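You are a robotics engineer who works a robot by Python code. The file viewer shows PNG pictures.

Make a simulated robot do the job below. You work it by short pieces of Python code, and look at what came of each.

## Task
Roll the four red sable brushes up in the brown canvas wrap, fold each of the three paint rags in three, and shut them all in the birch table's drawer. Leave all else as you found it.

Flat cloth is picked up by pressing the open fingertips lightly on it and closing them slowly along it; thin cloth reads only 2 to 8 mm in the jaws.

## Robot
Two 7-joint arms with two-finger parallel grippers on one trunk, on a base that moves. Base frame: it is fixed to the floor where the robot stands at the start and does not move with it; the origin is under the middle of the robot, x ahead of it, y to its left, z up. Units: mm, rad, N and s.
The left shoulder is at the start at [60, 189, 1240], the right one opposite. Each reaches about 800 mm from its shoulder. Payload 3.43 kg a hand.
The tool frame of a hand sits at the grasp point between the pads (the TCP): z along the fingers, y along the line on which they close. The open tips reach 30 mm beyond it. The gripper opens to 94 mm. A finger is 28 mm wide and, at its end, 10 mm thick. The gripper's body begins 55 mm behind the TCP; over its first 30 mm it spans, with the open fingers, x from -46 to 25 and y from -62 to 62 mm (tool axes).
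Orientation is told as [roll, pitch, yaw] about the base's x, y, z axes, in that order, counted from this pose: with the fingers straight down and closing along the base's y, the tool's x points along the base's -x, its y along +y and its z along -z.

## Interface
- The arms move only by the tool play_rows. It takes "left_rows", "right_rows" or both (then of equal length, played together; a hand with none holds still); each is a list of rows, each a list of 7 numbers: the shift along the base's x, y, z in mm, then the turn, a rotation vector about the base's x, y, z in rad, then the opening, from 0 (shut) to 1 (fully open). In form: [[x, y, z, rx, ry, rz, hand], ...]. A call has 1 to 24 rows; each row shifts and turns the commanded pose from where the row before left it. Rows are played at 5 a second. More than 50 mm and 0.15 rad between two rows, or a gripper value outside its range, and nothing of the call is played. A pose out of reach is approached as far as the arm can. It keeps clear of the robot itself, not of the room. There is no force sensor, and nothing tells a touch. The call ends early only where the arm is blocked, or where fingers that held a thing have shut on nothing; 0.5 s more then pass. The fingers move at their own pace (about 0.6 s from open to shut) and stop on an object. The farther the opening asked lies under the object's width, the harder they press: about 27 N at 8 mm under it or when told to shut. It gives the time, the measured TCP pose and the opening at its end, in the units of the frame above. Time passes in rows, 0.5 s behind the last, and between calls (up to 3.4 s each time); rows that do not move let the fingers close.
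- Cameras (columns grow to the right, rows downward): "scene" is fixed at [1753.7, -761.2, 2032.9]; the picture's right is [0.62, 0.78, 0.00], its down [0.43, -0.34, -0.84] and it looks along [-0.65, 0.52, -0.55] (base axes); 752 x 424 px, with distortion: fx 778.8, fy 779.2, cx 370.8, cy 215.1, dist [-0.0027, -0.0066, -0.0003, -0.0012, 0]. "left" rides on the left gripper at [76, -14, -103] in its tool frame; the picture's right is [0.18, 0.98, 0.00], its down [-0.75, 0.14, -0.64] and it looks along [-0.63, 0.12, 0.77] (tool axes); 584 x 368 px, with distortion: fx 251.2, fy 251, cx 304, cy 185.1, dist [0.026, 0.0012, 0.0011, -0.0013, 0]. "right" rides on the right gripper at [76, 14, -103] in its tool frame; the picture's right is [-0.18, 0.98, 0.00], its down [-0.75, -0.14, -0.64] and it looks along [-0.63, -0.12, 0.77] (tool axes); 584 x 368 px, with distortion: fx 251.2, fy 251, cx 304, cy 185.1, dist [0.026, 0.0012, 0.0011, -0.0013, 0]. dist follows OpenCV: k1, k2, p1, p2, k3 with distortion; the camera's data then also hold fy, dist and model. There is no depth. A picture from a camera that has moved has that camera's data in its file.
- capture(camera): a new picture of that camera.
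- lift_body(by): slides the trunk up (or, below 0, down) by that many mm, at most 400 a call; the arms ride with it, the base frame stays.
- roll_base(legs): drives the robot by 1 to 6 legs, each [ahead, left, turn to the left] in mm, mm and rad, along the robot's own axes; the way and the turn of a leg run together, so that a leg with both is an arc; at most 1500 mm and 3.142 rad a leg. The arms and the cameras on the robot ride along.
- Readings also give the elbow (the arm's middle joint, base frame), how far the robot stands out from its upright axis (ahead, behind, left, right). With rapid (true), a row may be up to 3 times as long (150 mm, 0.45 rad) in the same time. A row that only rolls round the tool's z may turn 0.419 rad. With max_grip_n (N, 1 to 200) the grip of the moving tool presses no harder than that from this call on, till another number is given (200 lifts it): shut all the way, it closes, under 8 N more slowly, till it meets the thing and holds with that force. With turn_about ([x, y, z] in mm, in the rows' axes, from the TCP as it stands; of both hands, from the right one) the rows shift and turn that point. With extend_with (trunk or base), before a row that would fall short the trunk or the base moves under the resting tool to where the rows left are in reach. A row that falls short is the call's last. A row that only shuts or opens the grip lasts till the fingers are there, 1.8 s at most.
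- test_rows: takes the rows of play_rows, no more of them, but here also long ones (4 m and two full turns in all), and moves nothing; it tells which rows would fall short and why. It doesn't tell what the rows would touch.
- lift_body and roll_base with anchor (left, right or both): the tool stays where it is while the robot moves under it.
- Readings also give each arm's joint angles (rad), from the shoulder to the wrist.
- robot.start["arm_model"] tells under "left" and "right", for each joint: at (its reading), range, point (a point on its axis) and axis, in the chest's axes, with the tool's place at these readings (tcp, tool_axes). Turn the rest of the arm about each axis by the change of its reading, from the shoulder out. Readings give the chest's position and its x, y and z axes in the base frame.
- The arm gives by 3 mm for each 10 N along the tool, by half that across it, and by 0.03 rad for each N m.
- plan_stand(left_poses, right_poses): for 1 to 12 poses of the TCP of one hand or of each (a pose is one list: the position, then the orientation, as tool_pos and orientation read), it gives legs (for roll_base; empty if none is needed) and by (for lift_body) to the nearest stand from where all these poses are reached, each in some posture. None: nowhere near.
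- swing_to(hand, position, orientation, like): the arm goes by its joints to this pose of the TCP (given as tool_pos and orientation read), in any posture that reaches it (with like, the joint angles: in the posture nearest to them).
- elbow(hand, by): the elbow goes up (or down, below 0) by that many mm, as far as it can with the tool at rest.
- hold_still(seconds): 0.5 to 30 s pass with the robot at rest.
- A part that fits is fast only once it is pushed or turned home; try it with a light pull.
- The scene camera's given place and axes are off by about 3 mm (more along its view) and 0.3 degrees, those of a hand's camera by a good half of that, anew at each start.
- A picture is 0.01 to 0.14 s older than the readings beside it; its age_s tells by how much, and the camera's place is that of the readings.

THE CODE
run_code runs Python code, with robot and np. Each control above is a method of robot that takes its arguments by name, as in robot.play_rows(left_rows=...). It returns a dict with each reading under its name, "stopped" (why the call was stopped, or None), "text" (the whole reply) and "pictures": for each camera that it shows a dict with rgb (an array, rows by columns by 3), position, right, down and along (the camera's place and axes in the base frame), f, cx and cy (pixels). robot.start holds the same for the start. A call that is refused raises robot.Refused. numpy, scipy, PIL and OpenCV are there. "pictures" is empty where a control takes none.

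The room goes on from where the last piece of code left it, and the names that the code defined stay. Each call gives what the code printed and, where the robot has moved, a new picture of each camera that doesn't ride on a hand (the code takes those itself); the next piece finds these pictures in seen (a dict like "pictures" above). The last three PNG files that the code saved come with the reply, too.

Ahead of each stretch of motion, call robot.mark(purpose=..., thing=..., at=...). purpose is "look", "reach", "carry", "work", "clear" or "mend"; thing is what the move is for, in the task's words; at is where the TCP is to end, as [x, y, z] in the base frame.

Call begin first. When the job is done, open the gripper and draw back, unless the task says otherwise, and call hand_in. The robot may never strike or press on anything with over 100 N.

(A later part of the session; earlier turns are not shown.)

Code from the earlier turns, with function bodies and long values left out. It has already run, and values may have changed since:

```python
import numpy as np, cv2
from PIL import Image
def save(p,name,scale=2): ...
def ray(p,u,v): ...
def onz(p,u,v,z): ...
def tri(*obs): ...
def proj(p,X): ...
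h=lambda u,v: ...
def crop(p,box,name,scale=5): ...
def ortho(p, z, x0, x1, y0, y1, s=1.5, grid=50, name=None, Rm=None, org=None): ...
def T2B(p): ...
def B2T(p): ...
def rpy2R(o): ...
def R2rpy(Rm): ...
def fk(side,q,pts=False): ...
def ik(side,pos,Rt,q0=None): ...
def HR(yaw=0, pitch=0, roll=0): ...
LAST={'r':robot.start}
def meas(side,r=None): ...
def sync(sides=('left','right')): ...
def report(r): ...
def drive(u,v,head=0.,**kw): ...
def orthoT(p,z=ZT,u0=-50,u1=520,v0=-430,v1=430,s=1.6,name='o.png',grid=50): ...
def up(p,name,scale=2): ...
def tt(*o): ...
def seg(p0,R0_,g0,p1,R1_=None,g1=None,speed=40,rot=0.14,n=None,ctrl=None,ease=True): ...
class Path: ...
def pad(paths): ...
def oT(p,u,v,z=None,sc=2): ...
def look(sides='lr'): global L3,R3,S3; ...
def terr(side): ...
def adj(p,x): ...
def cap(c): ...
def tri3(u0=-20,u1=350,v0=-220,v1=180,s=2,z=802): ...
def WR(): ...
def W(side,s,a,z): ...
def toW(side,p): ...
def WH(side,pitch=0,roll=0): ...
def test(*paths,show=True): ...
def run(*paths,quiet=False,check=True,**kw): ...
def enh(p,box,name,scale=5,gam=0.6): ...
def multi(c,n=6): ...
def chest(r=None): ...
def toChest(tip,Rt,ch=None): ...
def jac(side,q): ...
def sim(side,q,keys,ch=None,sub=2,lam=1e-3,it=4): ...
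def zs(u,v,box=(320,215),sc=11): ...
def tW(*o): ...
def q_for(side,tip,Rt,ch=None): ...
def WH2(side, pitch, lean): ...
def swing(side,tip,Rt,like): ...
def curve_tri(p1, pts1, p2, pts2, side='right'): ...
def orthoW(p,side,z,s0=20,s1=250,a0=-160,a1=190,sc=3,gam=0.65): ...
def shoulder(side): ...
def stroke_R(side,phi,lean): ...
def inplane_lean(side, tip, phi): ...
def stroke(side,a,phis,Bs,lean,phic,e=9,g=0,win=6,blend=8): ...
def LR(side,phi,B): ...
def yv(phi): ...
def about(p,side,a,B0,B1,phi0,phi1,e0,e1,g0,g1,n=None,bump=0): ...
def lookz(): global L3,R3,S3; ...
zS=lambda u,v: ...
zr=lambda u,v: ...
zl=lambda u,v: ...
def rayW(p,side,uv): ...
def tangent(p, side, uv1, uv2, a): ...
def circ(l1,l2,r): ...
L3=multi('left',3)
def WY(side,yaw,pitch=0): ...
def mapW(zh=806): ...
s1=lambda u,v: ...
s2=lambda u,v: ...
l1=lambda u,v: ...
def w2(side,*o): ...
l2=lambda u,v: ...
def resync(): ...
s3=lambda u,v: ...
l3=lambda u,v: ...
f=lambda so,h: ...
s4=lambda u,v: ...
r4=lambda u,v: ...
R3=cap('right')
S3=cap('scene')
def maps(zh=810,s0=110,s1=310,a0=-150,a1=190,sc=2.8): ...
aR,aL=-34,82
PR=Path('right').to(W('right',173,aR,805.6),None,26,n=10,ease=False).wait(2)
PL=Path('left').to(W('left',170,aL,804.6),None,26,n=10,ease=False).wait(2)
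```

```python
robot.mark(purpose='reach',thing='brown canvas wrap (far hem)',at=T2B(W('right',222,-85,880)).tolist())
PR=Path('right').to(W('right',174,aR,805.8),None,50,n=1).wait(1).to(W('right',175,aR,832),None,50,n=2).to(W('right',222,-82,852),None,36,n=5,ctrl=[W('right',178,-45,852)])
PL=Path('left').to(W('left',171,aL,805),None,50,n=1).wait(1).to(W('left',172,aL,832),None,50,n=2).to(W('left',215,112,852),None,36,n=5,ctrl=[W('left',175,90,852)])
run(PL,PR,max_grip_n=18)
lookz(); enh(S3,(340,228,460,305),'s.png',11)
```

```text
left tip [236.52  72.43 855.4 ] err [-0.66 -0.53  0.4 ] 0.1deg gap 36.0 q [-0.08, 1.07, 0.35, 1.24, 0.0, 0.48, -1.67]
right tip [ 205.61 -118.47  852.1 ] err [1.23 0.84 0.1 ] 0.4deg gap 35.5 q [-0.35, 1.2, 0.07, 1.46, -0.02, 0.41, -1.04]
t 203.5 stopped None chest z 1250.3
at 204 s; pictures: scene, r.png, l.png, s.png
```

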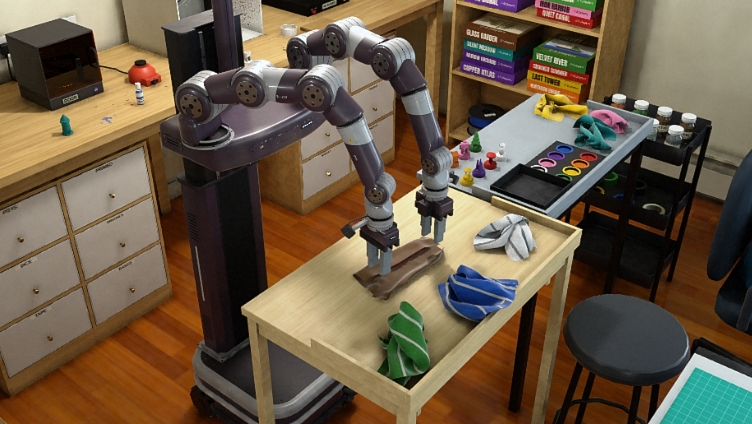

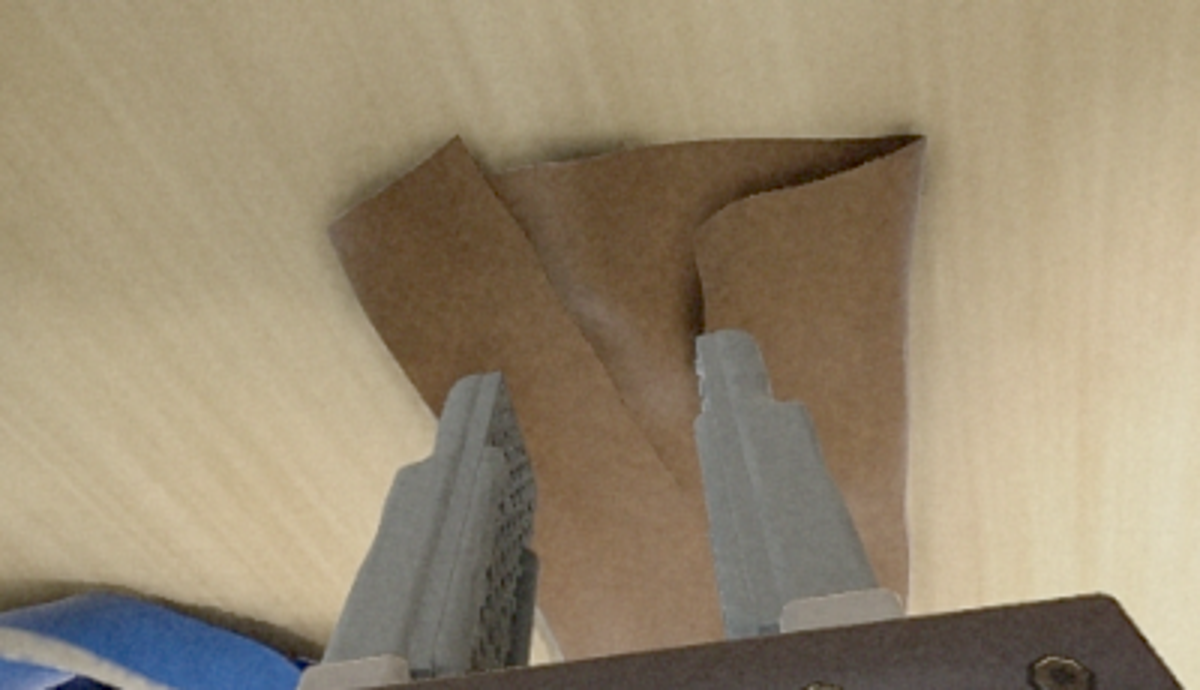

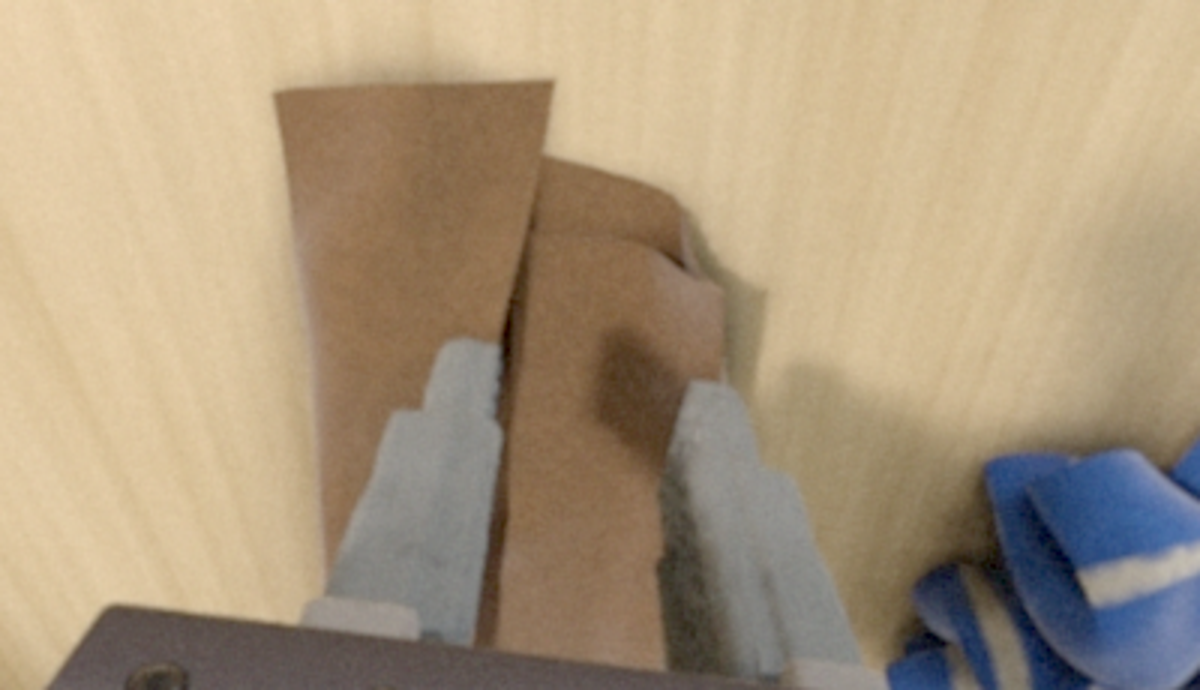

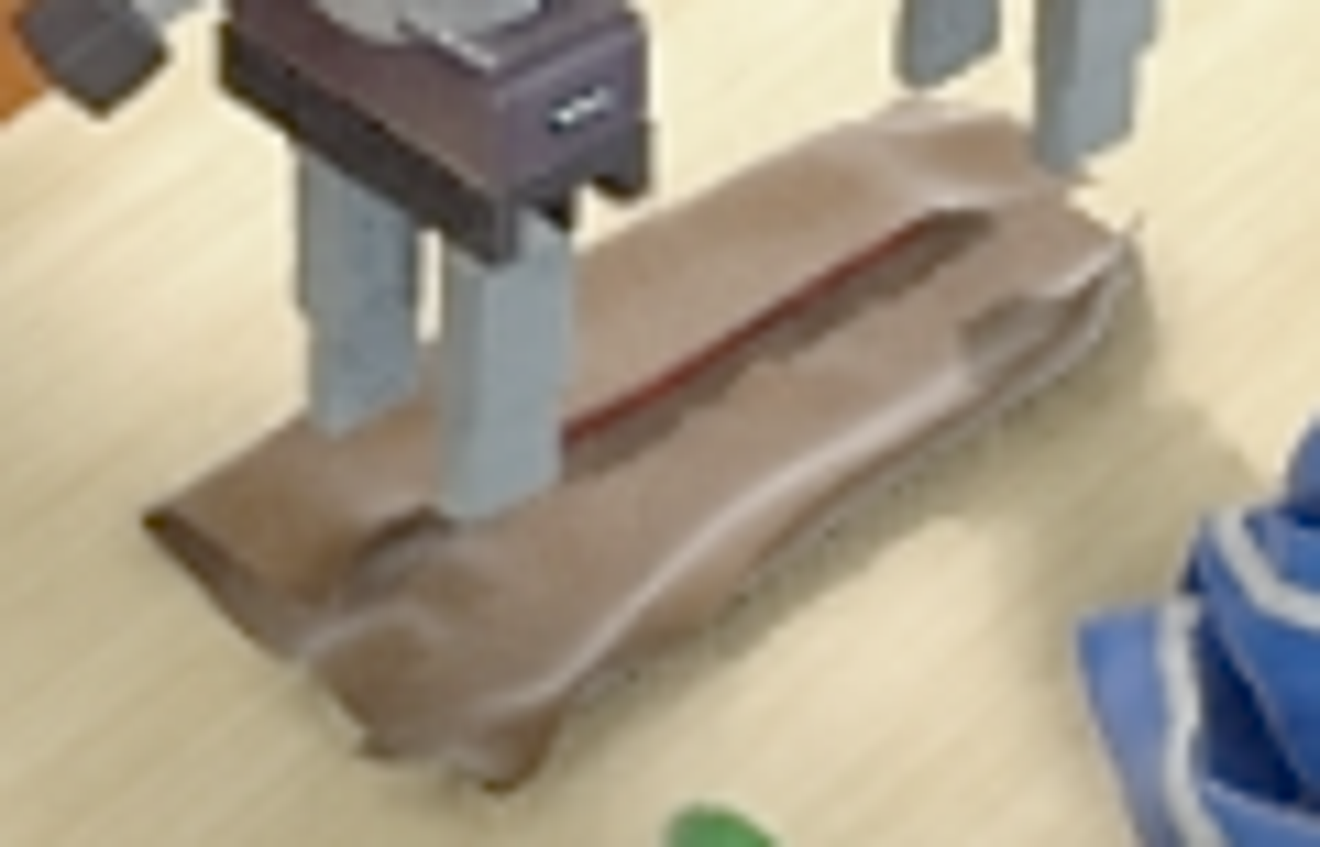

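```python
maps(804,120,310,-160,190)
Sm=multi('scene',8); s5=lambda u,v: zs(u,v,(340,228),11)
print('R hem corner',w2('right',(Sm,*s5(358,748)),(R3,*zr(459,135))))
print('R fold end',w2('right',(Sm,*s5(495,790)),(R3,*zr(330,230))))
print('L fold tip',w2('left',(Sm,*s5(1140,218)),(L3,*zl(722,290))))
for nme,px in [('R flap corner',(700,222)),('R crease',(925,135)),('R hem edge',(560,300)),('R hem edge2',(660,450))]: print(nme,toW('right',B2T(onz(R3,*zr(*px),804))))
```

```text
R hem corner (array([ 248.18, -126.01,  801.62]), [0.5, 0.5])
R fold end (array([ 282.38, -113.79,  803.99]), [0.2, 0.2])
L fold tip (array([239.47, 132.01, 823.35]), [2.4, 2.4])
R flap corner [ 198.78 -100.24  804.  ]
R crease [ 149.98 -108.74  804.  ]
R hem edge [234.32 -88.5  804.  ]
R hem edge2 [216.39 -41.98 804.  ]
at 204 s; pictures: o.png
```

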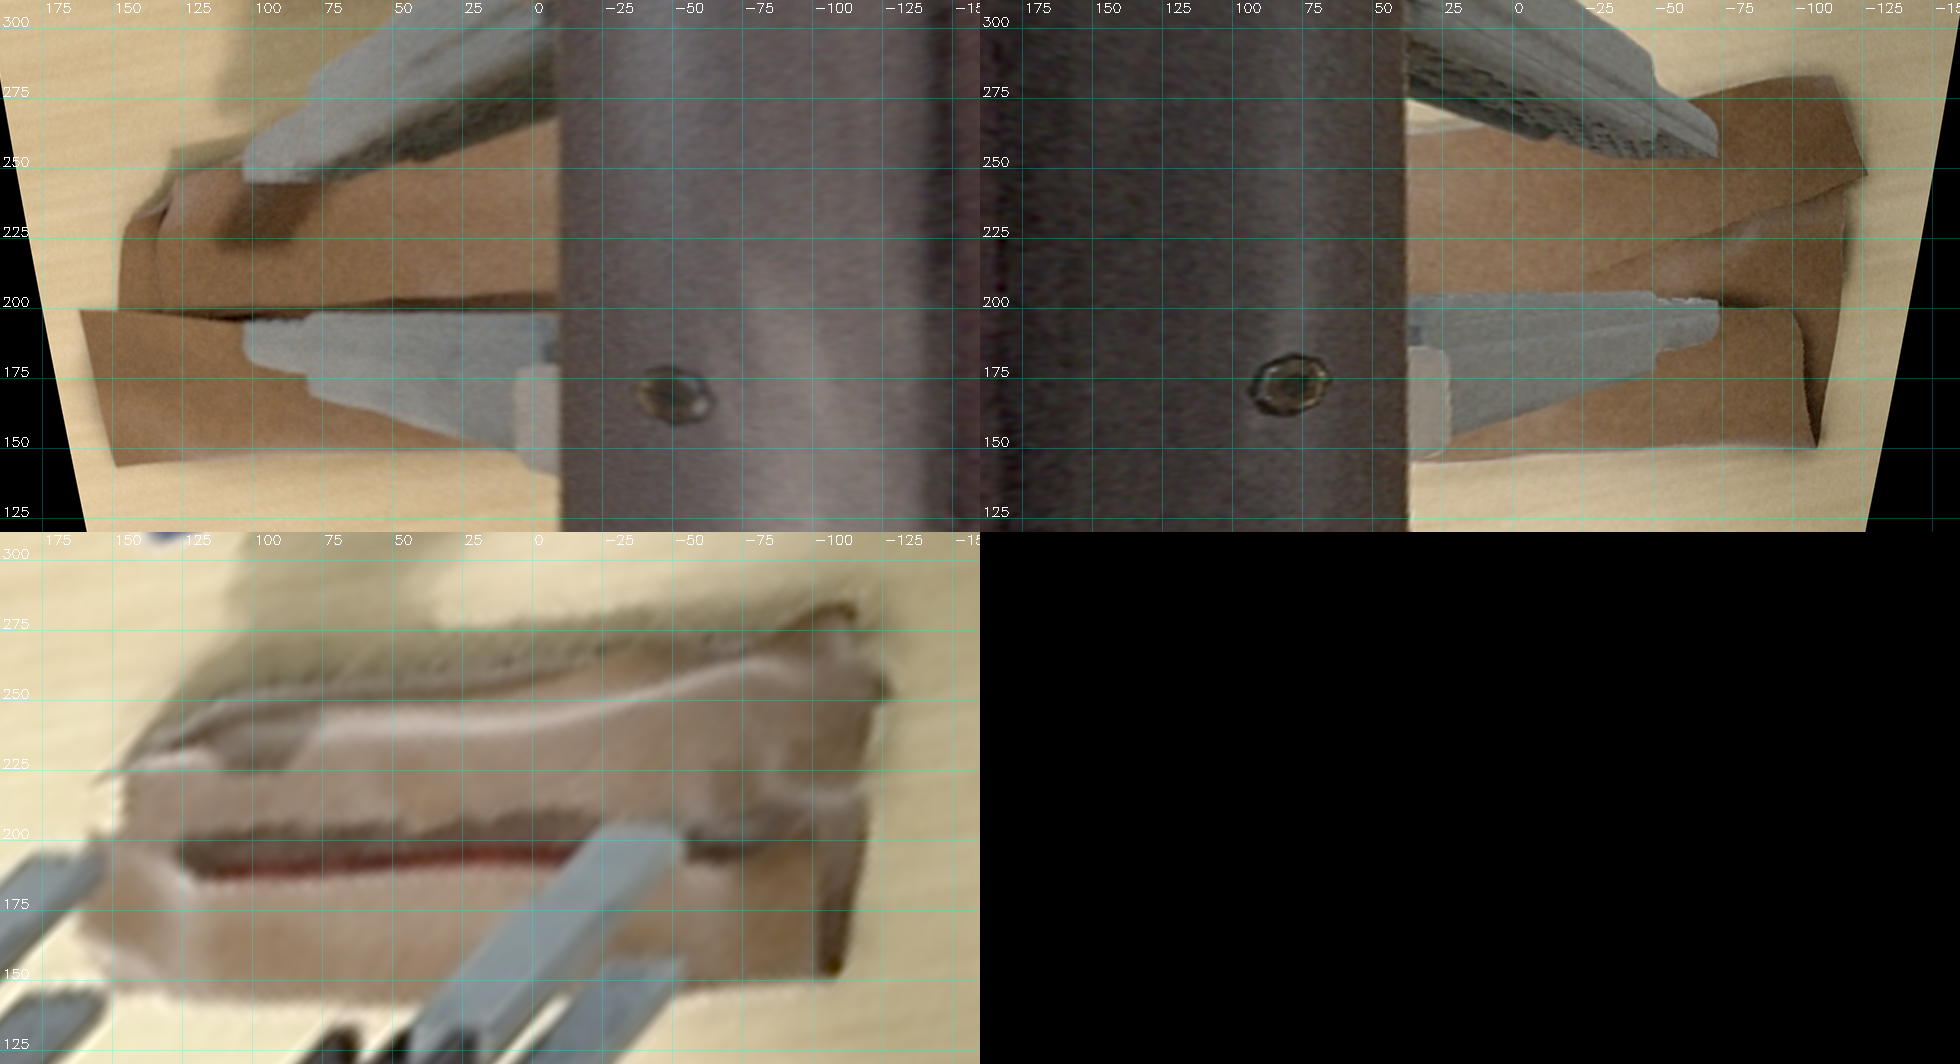

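```python
robot.mark(purpose='reach',thing='brown canvas wrap (far hem)',at=T2B(W('right',267,-84,835)).tolist())
PR=Path('right').to(W('right',267,-84,828),WY('right',10),44,n=4).to(W('right',267,-84,804.5),n=4).wait(1)
PL=Path('left').to(W('left',226,113,828),WY('left',0,0),26,n=3).to(W('left',231,113,808),None,35,n=3).to(W('left',231,113,800.6),n=2).wait(1)
run(PL,PR,max_grip_n=18)
lookz(); enh(S3,(340,228,460,305),'s.png',11)
```

```text
left tip [253.21  70.64 805.3 ] err [ 0.1  -0.53  1.7 ] 0.2deg gap 35.0 q [-0.08, 1.28, 0.3, 1.05, -0.01, 0.51, -1.66]
right tip [ 249.48 -127.65  804.7 ] err [1.12 1.44 0.2 ] 0.2deg gap 44.4 q [-0.29, 1.45, -0.0, 1.14, -0.0, 0.55, -1.27]
t 205.4 stopped None chest z 1250.4
at 205 s; pictures: scene, r.png, l.png, s.png
```

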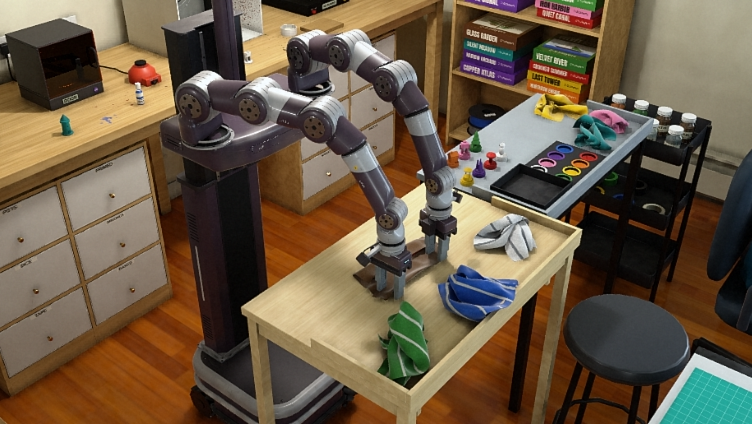

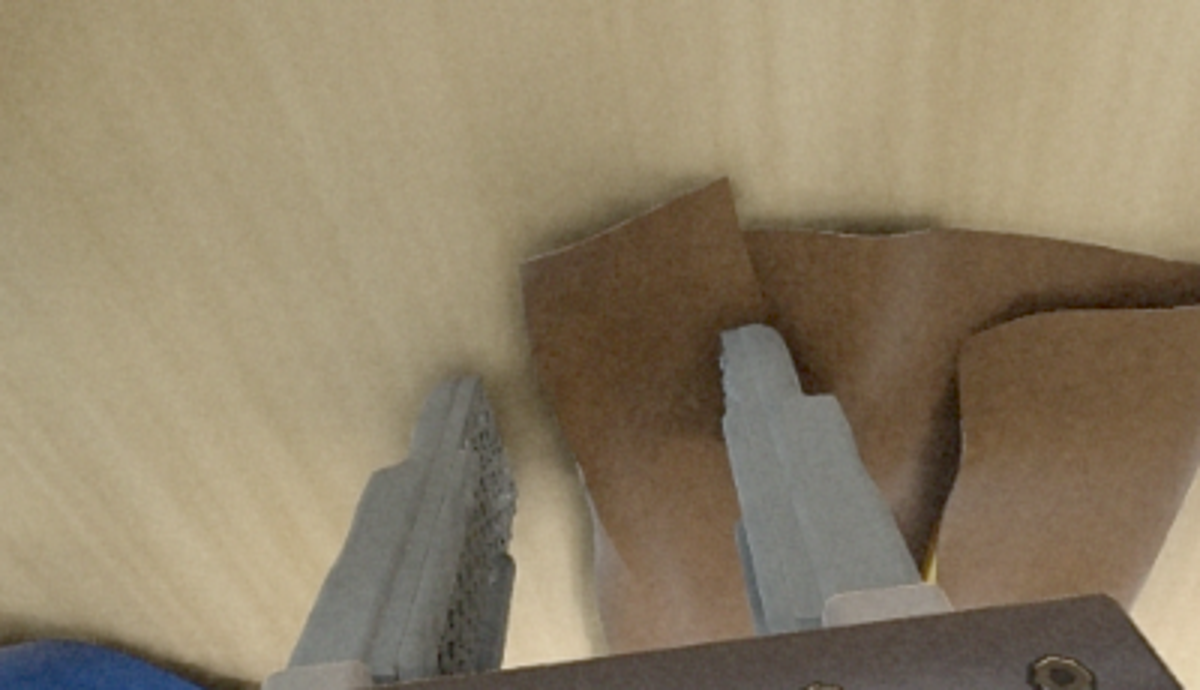

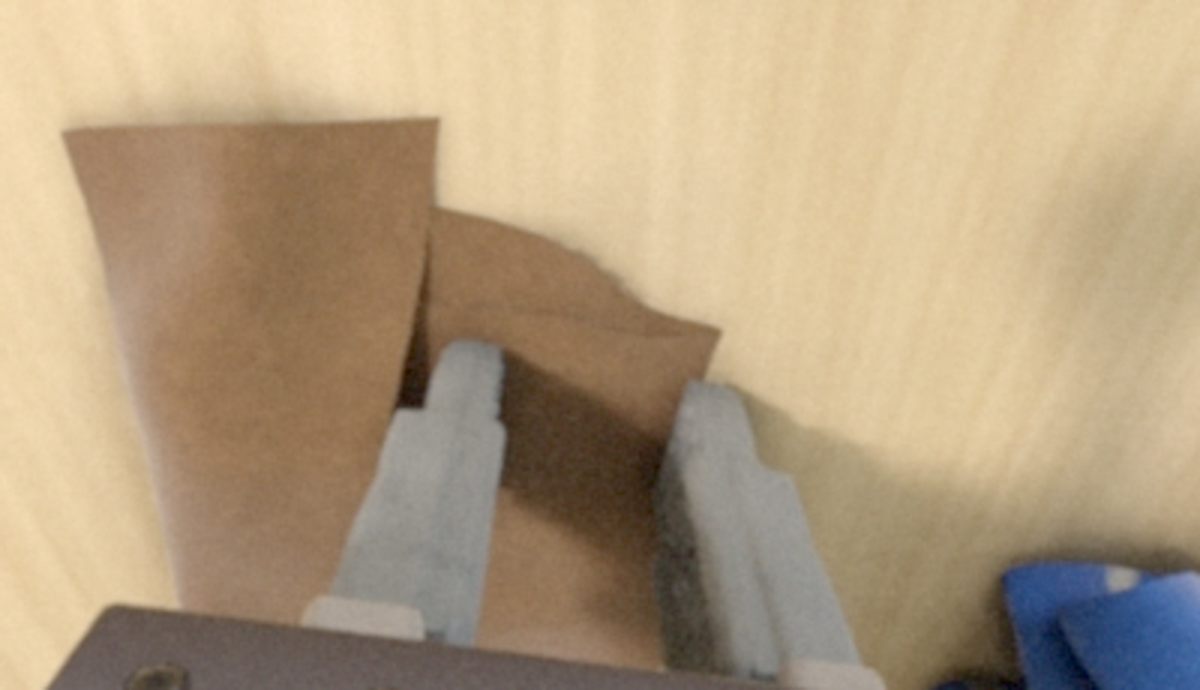

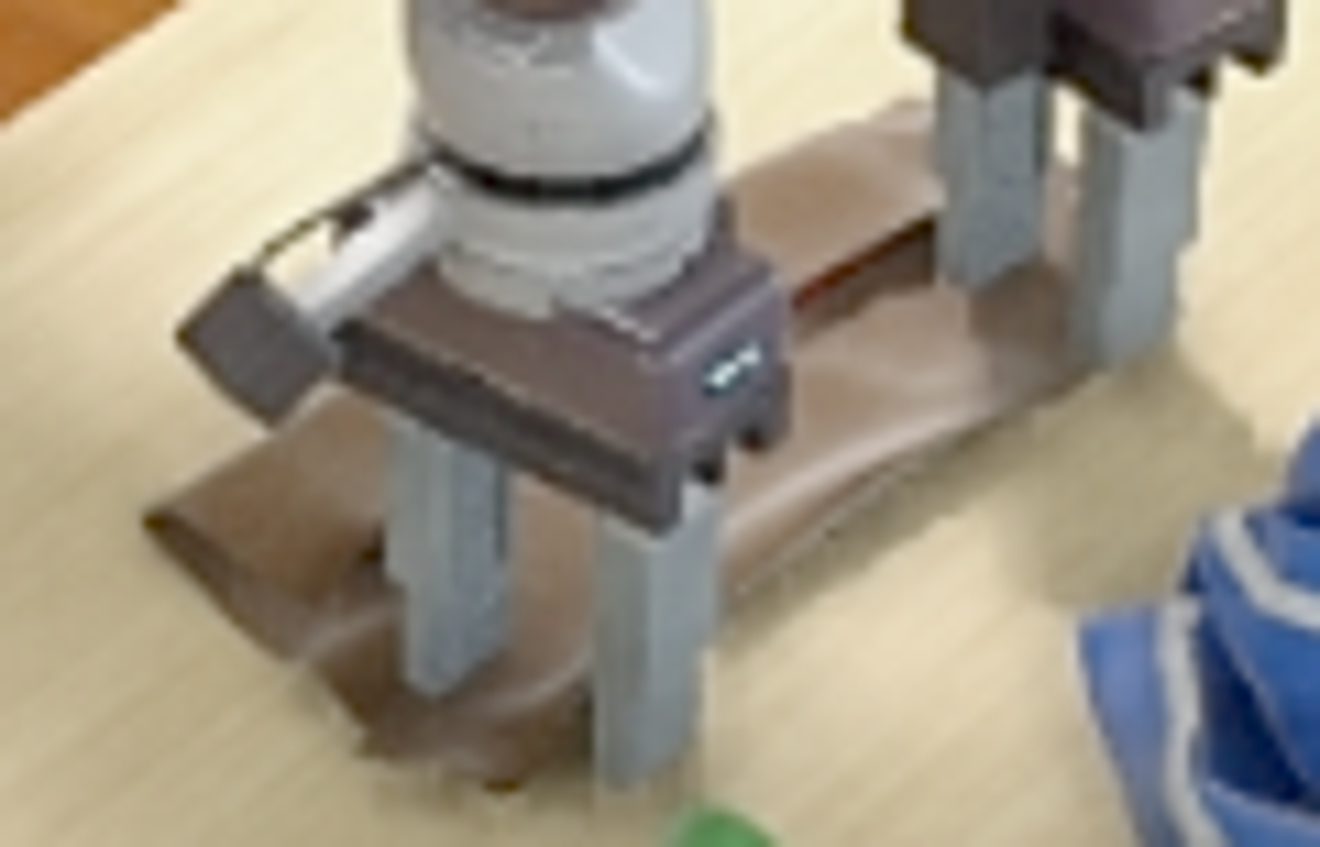

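```python
PR=Path('right').to(W('right',267,-84,802.0),n=1).to(W('right',263,-85,802.0),None,0,n=9,ease=False).wait(1)
PL=Path('left').to(W('left',231,113,800.2),n=1).grip(35,0).to(W('left',231,113,800.2),None,0,n=9,ease=False).wait(1) if False else Path('left').to(W('left',231,113,800.2),n=1).to(W('left',231,113,800.2),None,0,n=9,ease=False).wait(1)
run(PL,PR,max_grip_n=18)
lookz(); enh(S3,(340,228,460,305),'s.png',11)
```

```text
left tip [253.51  70.61 805.7 ] err [ 0.4  -0.56  2.5 ] 0.2deg gap 1.9 q [-0.08, 1.28, 0.3, 1.05, -0.0, 0.51, -1.67]
right tip [ 246.3  -127.86  803.1 ] err [2.06 1.51 1.1 ] 0.3deg gap 11.5 q [-0.3, 1.45, 0.01, 1.15, -0.01, 0.53, -1.26]
t 209.8 stopped None chest z 1250.5
at 210 s; pictures: scene, r.png, l.png, s.png
```

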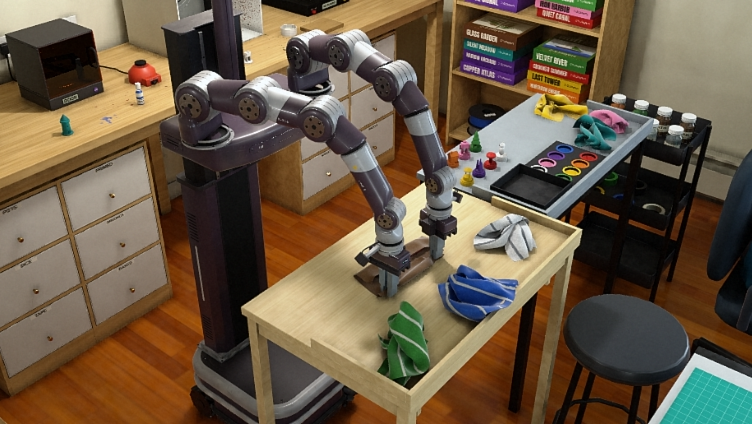

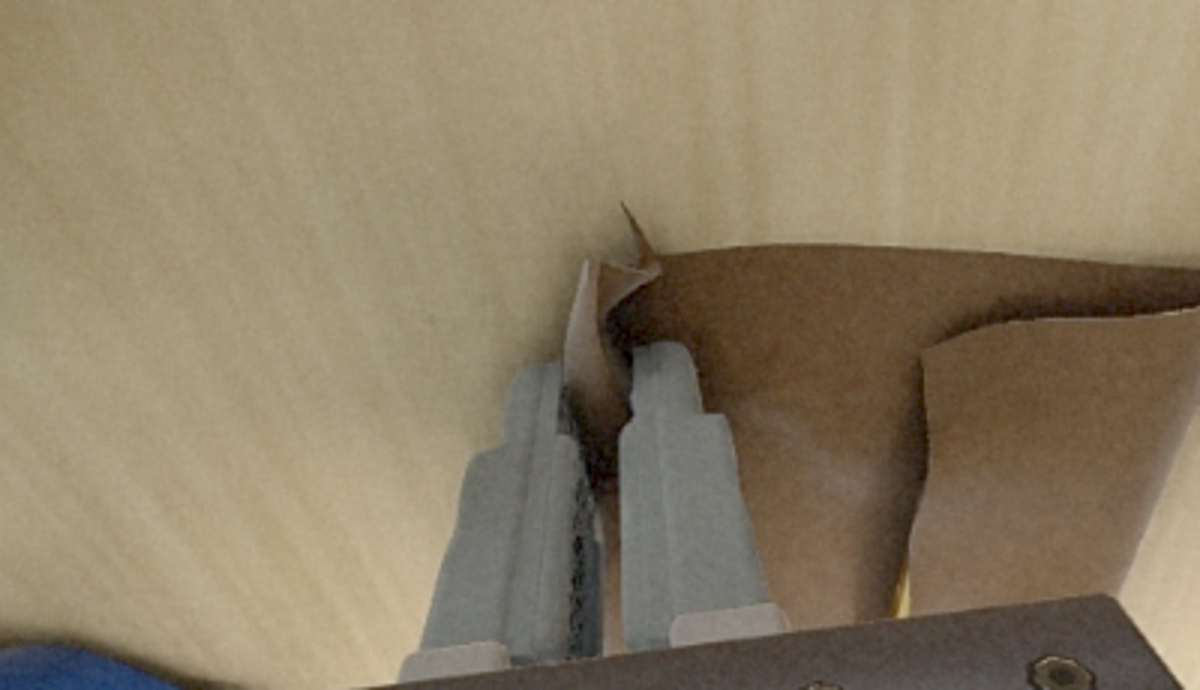

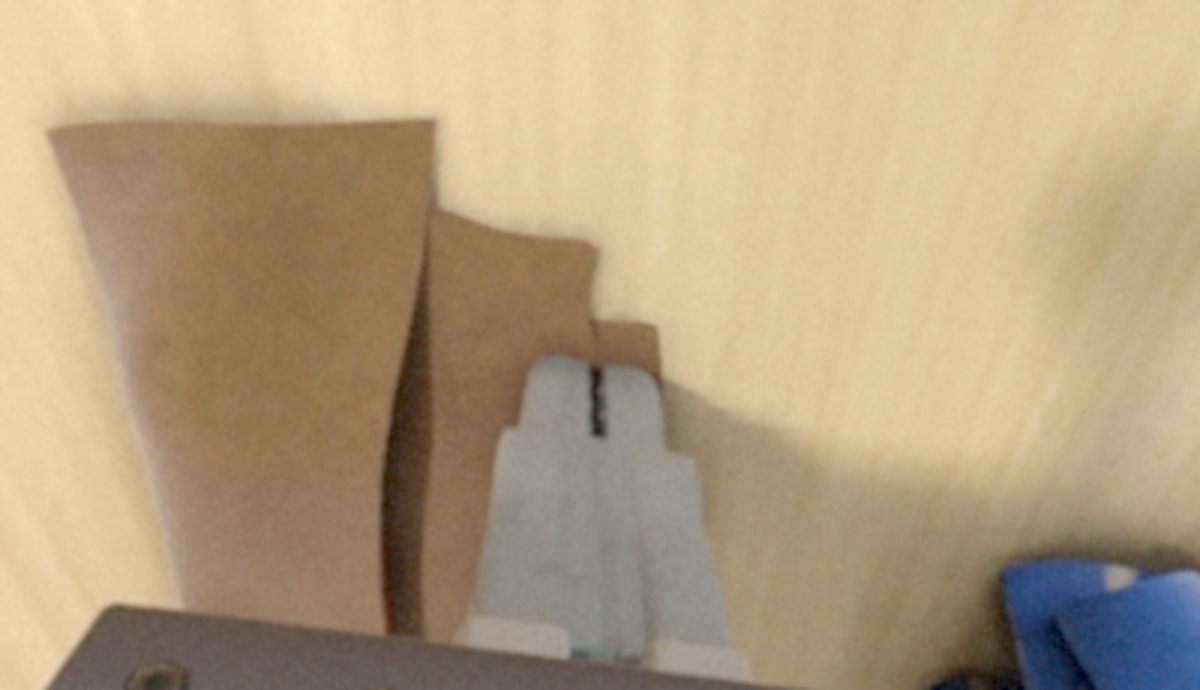

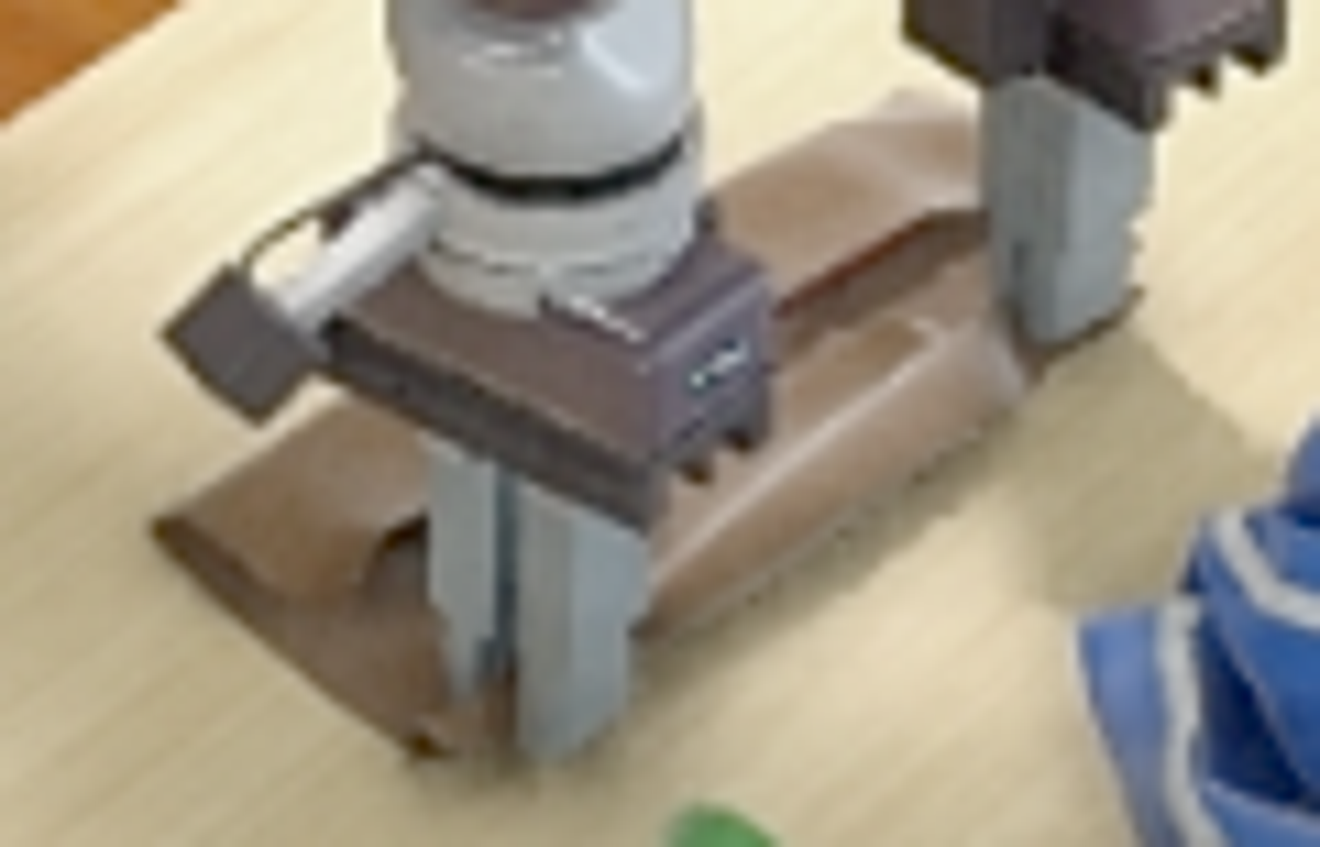

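```python
robot.mark(purpose='work',thing='brown canvas wrap (second turn over the core)',at=T2B(W('right',205,-88,892)).tolist())
PR=Path('right').to(W('right',215,-86,856),WY('right',3),0,n=8,ctrl=[W('right',256,-85,835)])
PL=Path('left').to(W('left',208,116,868),None,0,n=8,ctrl=[W('left',234,114,845)])
run(PL,PR,max_grip_n=18)
lookz(); enh(S3,(330,215,460,305),'s.png',10)
```

```text
left tip [231.17  77.15 871.8 ] err [ 0.18 -0.97  0.8 ] 0.1deg gap 1.9 q [-0.07, 1.0, 0.37, 1.29, 0.0, 0.47, -1.68]
right tip [ 197.98 -120.31  856.4 ] err [1.18 1.72 0.4 ] 0.2deg gap 10.1 q [-0.35, 1.16, 0.1, 1.48, -0.01, 0.39, -1.1]
t 211.8 stopped None chest z 1250.5
at 212 s; pictures: scene, r.png, l.png, s.png
```

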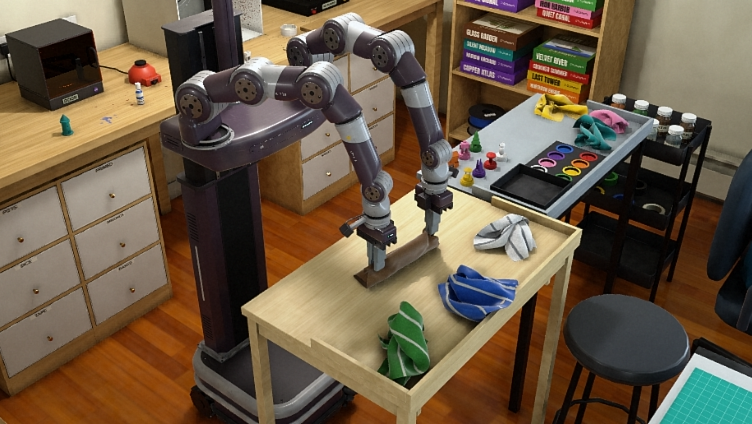

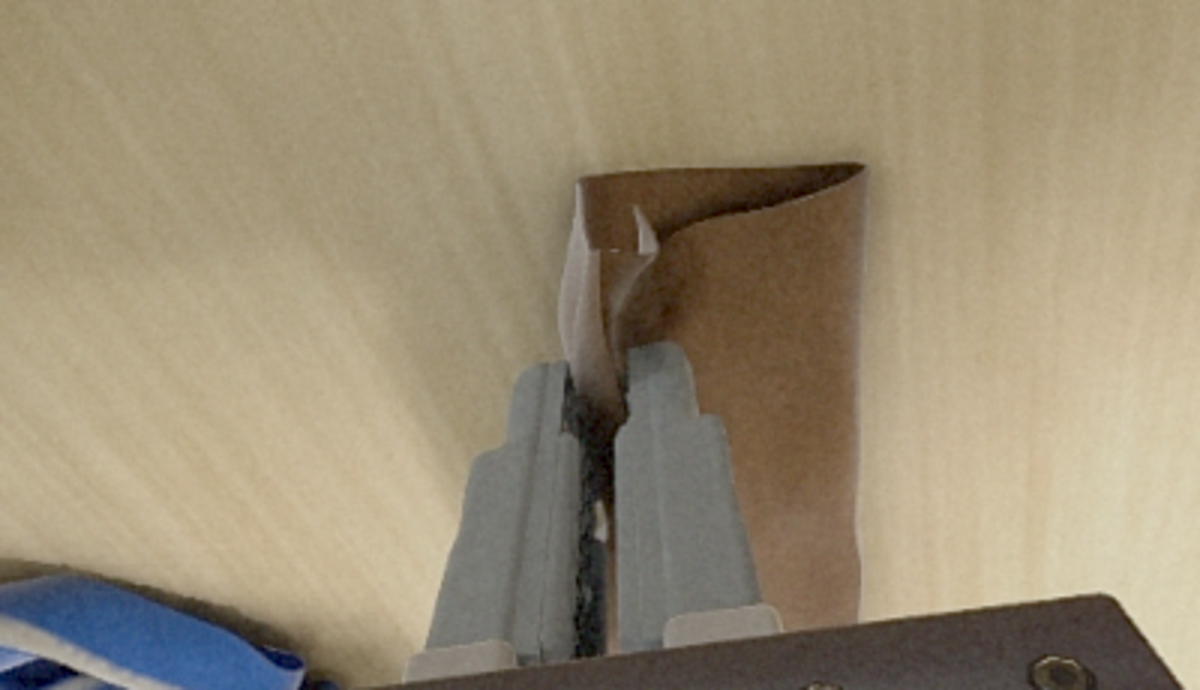

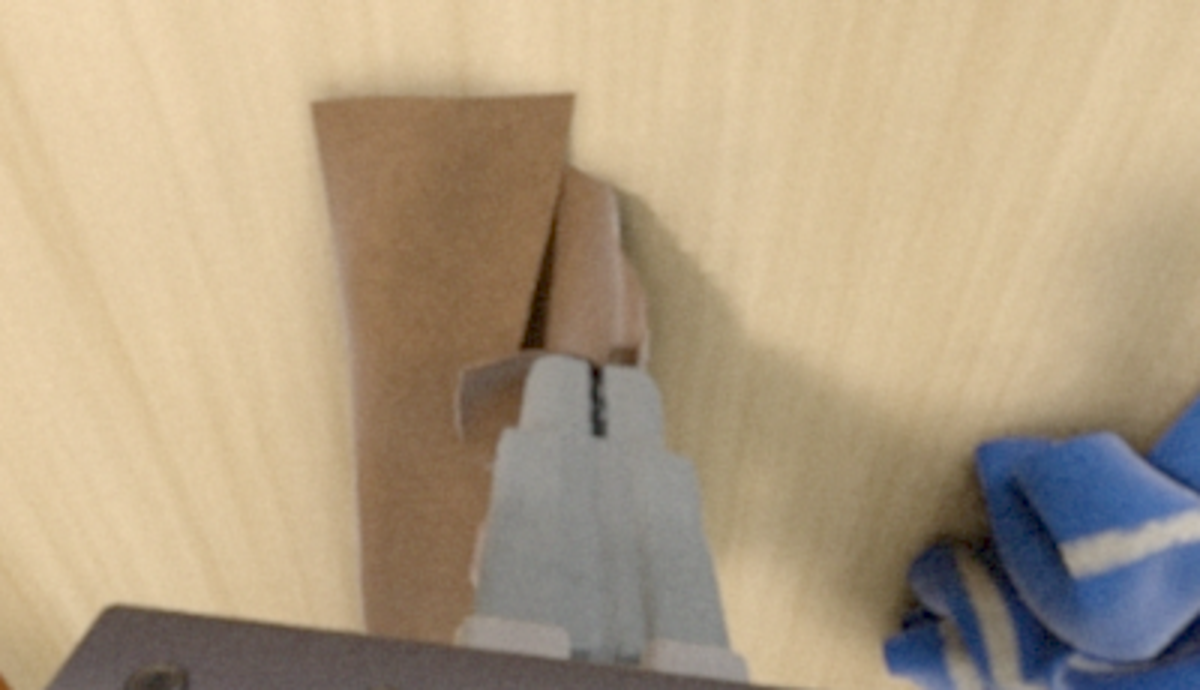

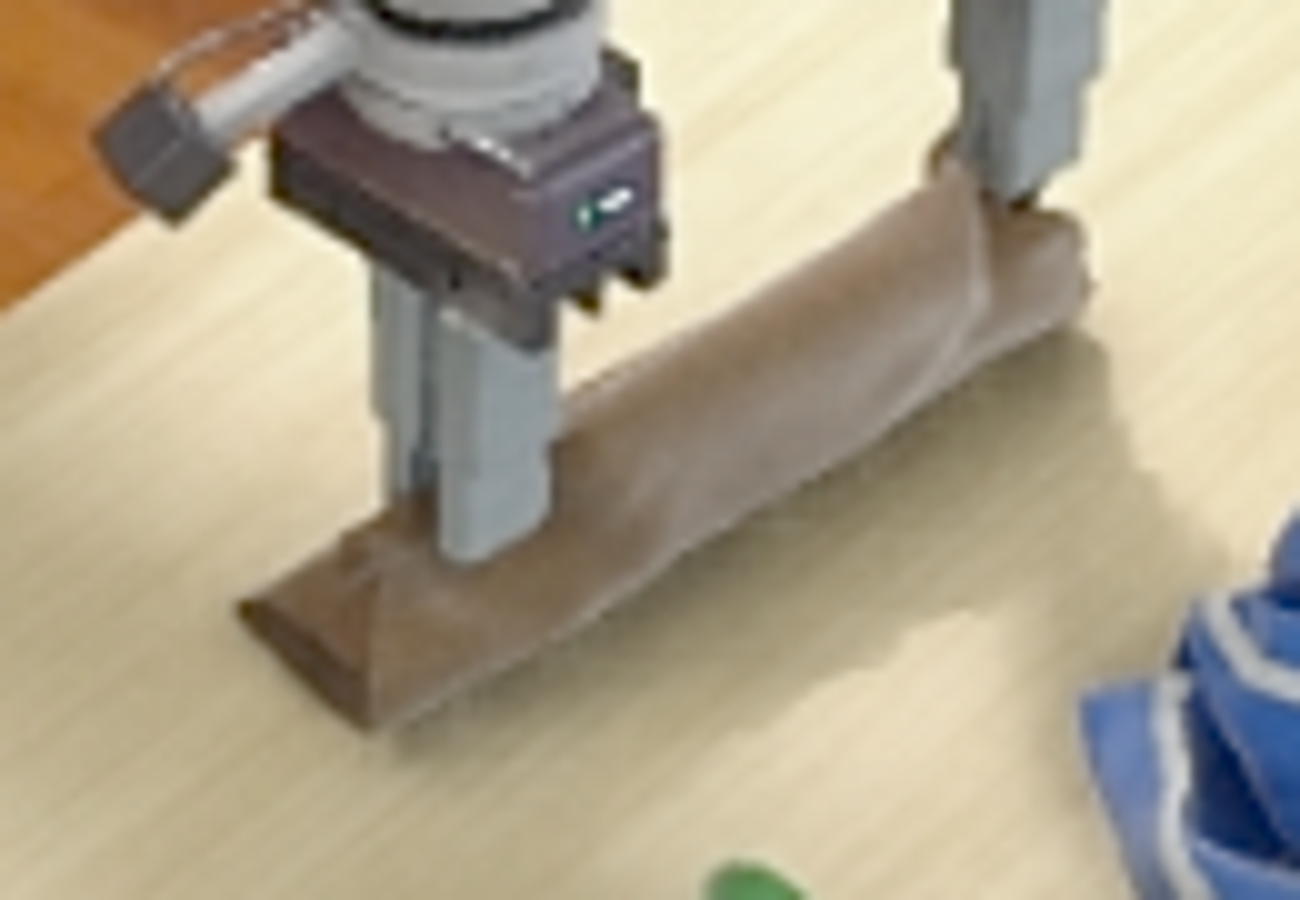

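```python
PR=Path('right').to(W('right',196,-87,880),WY('right',0,3),0,n=4)
PL=Path('left').to(W('left',194,117,886),WY('left',0,3),0,n=4)
for th in [12,25,38,50,60]:
    t=np.radians(th)
    PR.to(W('right',194-77*np.sin(t),-87,802+77*np.cos(t)),WY('right',0,3+th*0.4),n=1); PL.to(W('left',192-83*np.sin(t),118,802+83*np.cos(t)),WY('left',0,3+th*0.4),n=1)
print(np.round(sim('right',LAST['r']['right_joint angles'],PR.k),2)[[3,-1]]); print(np.round(sim('left',LAST['r']['left_joint angles'],PL.k),2)[[3,-1]])
run(PL,PR,max_grip_n=18)
lookz(); enh(S3,(320,205,450,295),'s.png',10)
```

```text
[[-0.35  1.09  0.1   1.55  0.06  0.44 -1.1   0.  ]
 [-0.32  1.33  0.06  1.33  0.29  0.87 -1.31  0.  ]]
[[-0.06  0.96  0.36  1.32 -0.01  0.54 -1.68  0.  ]
 [-0.06  1.36  0.02  1.29 -0.06  0.94 -1.63  0.  ]]
left tip [144.55  94.68 847.27] err [-0.24 -0.67  0.77] 0.2deg gap 1.9 q [-0.07, 1.23, 0.28, 1.13, -0.06, 0.97, -1.63]
right tip [ 112.21 -106.38  840.57] err [1.94 1.41 0.07] 0.2deg gap 10.1 q [-0.32, 1.32, 0.07, 1.32, 0.28, 0.87, -1.31]
t 214.5 stopped None chest z 1250.5
at 215 s; pictures: scene, r.png, l.png, s.png
```

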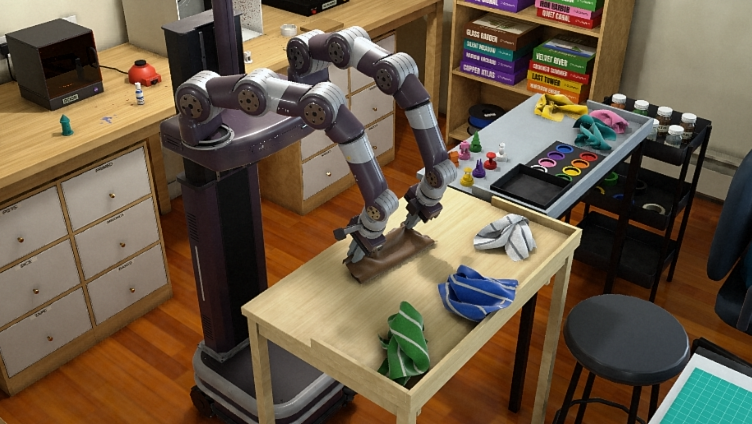

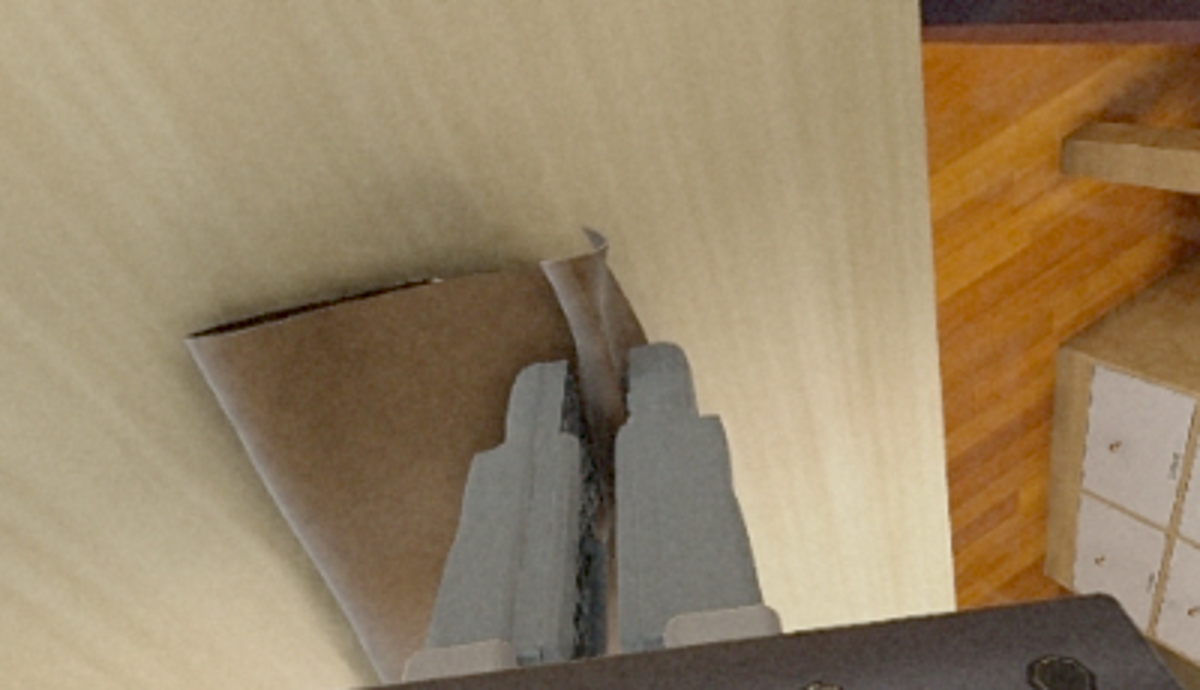

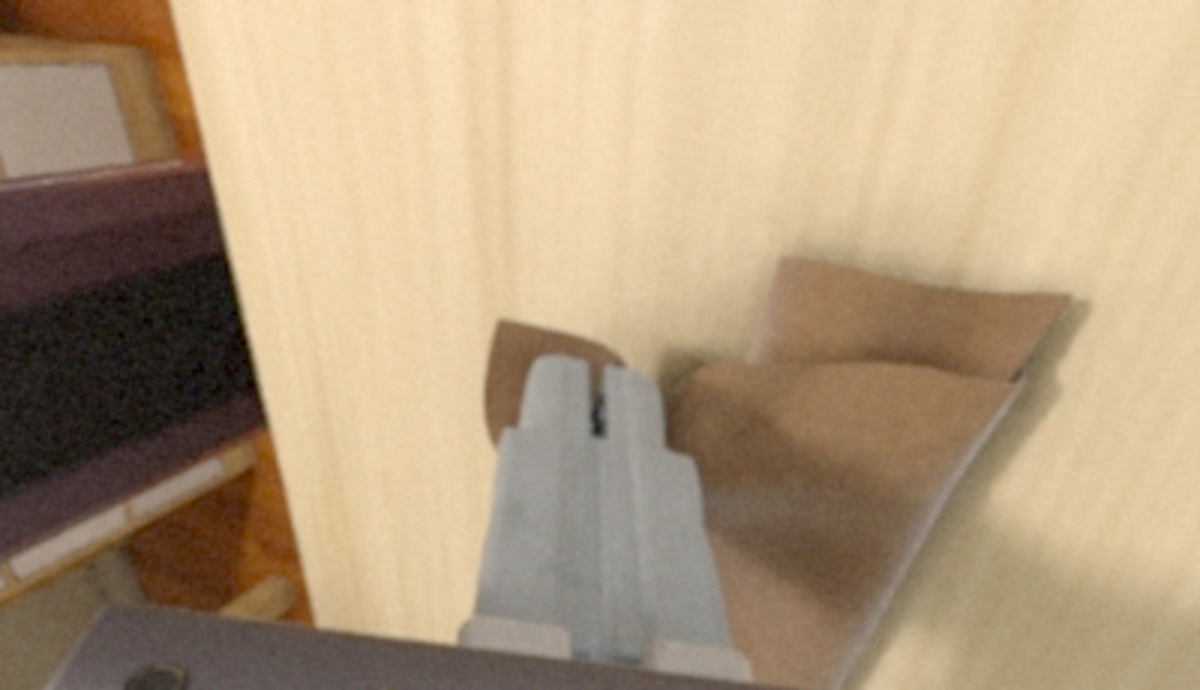

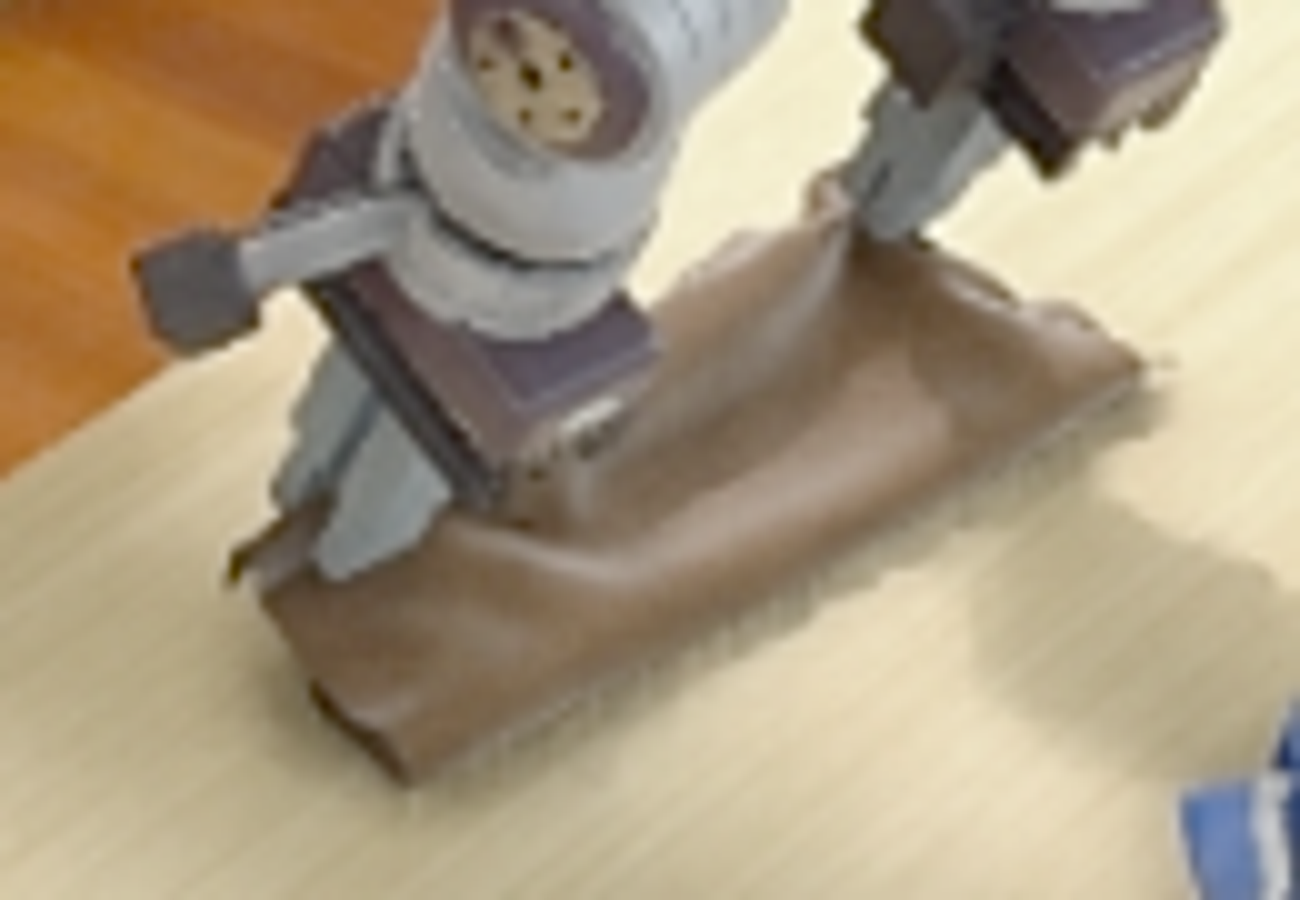

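```python
PR=Path('right').to(W('right',112,-88,816),WY('right',0,24),0,n=5,ctrl=[W('right',110,-88,832)])
PL=Path('left').to(W('left',102,120,813),WY('left',0,24),0,n=5,ctrl=[W('left',102,119,832)])
run(PL,PR,max_grip_n=18)
lookz(); enh(S3,(320,205,450,295),'s.png',10)
```

```text
left tip [126.84  99.5  816.87] err [-0.45 -0.97  0.87] 0.3deg gap 1.9 q [-0.05, 1.22, 0.35, 1.19, -0.06, 0.8, -1.64]
right tip [  97.51 -104.19  816.86] err [2.49 1.92 0.86] 0.3deg gap 10.1 q [-0.35, 1.32, 0.12, 1.36, 0.31, 0.73, -1.32]
t 216.2 stopped None chest z 1250.5
at 216 s; pictures: scene, r.png, l.png, s.png
```

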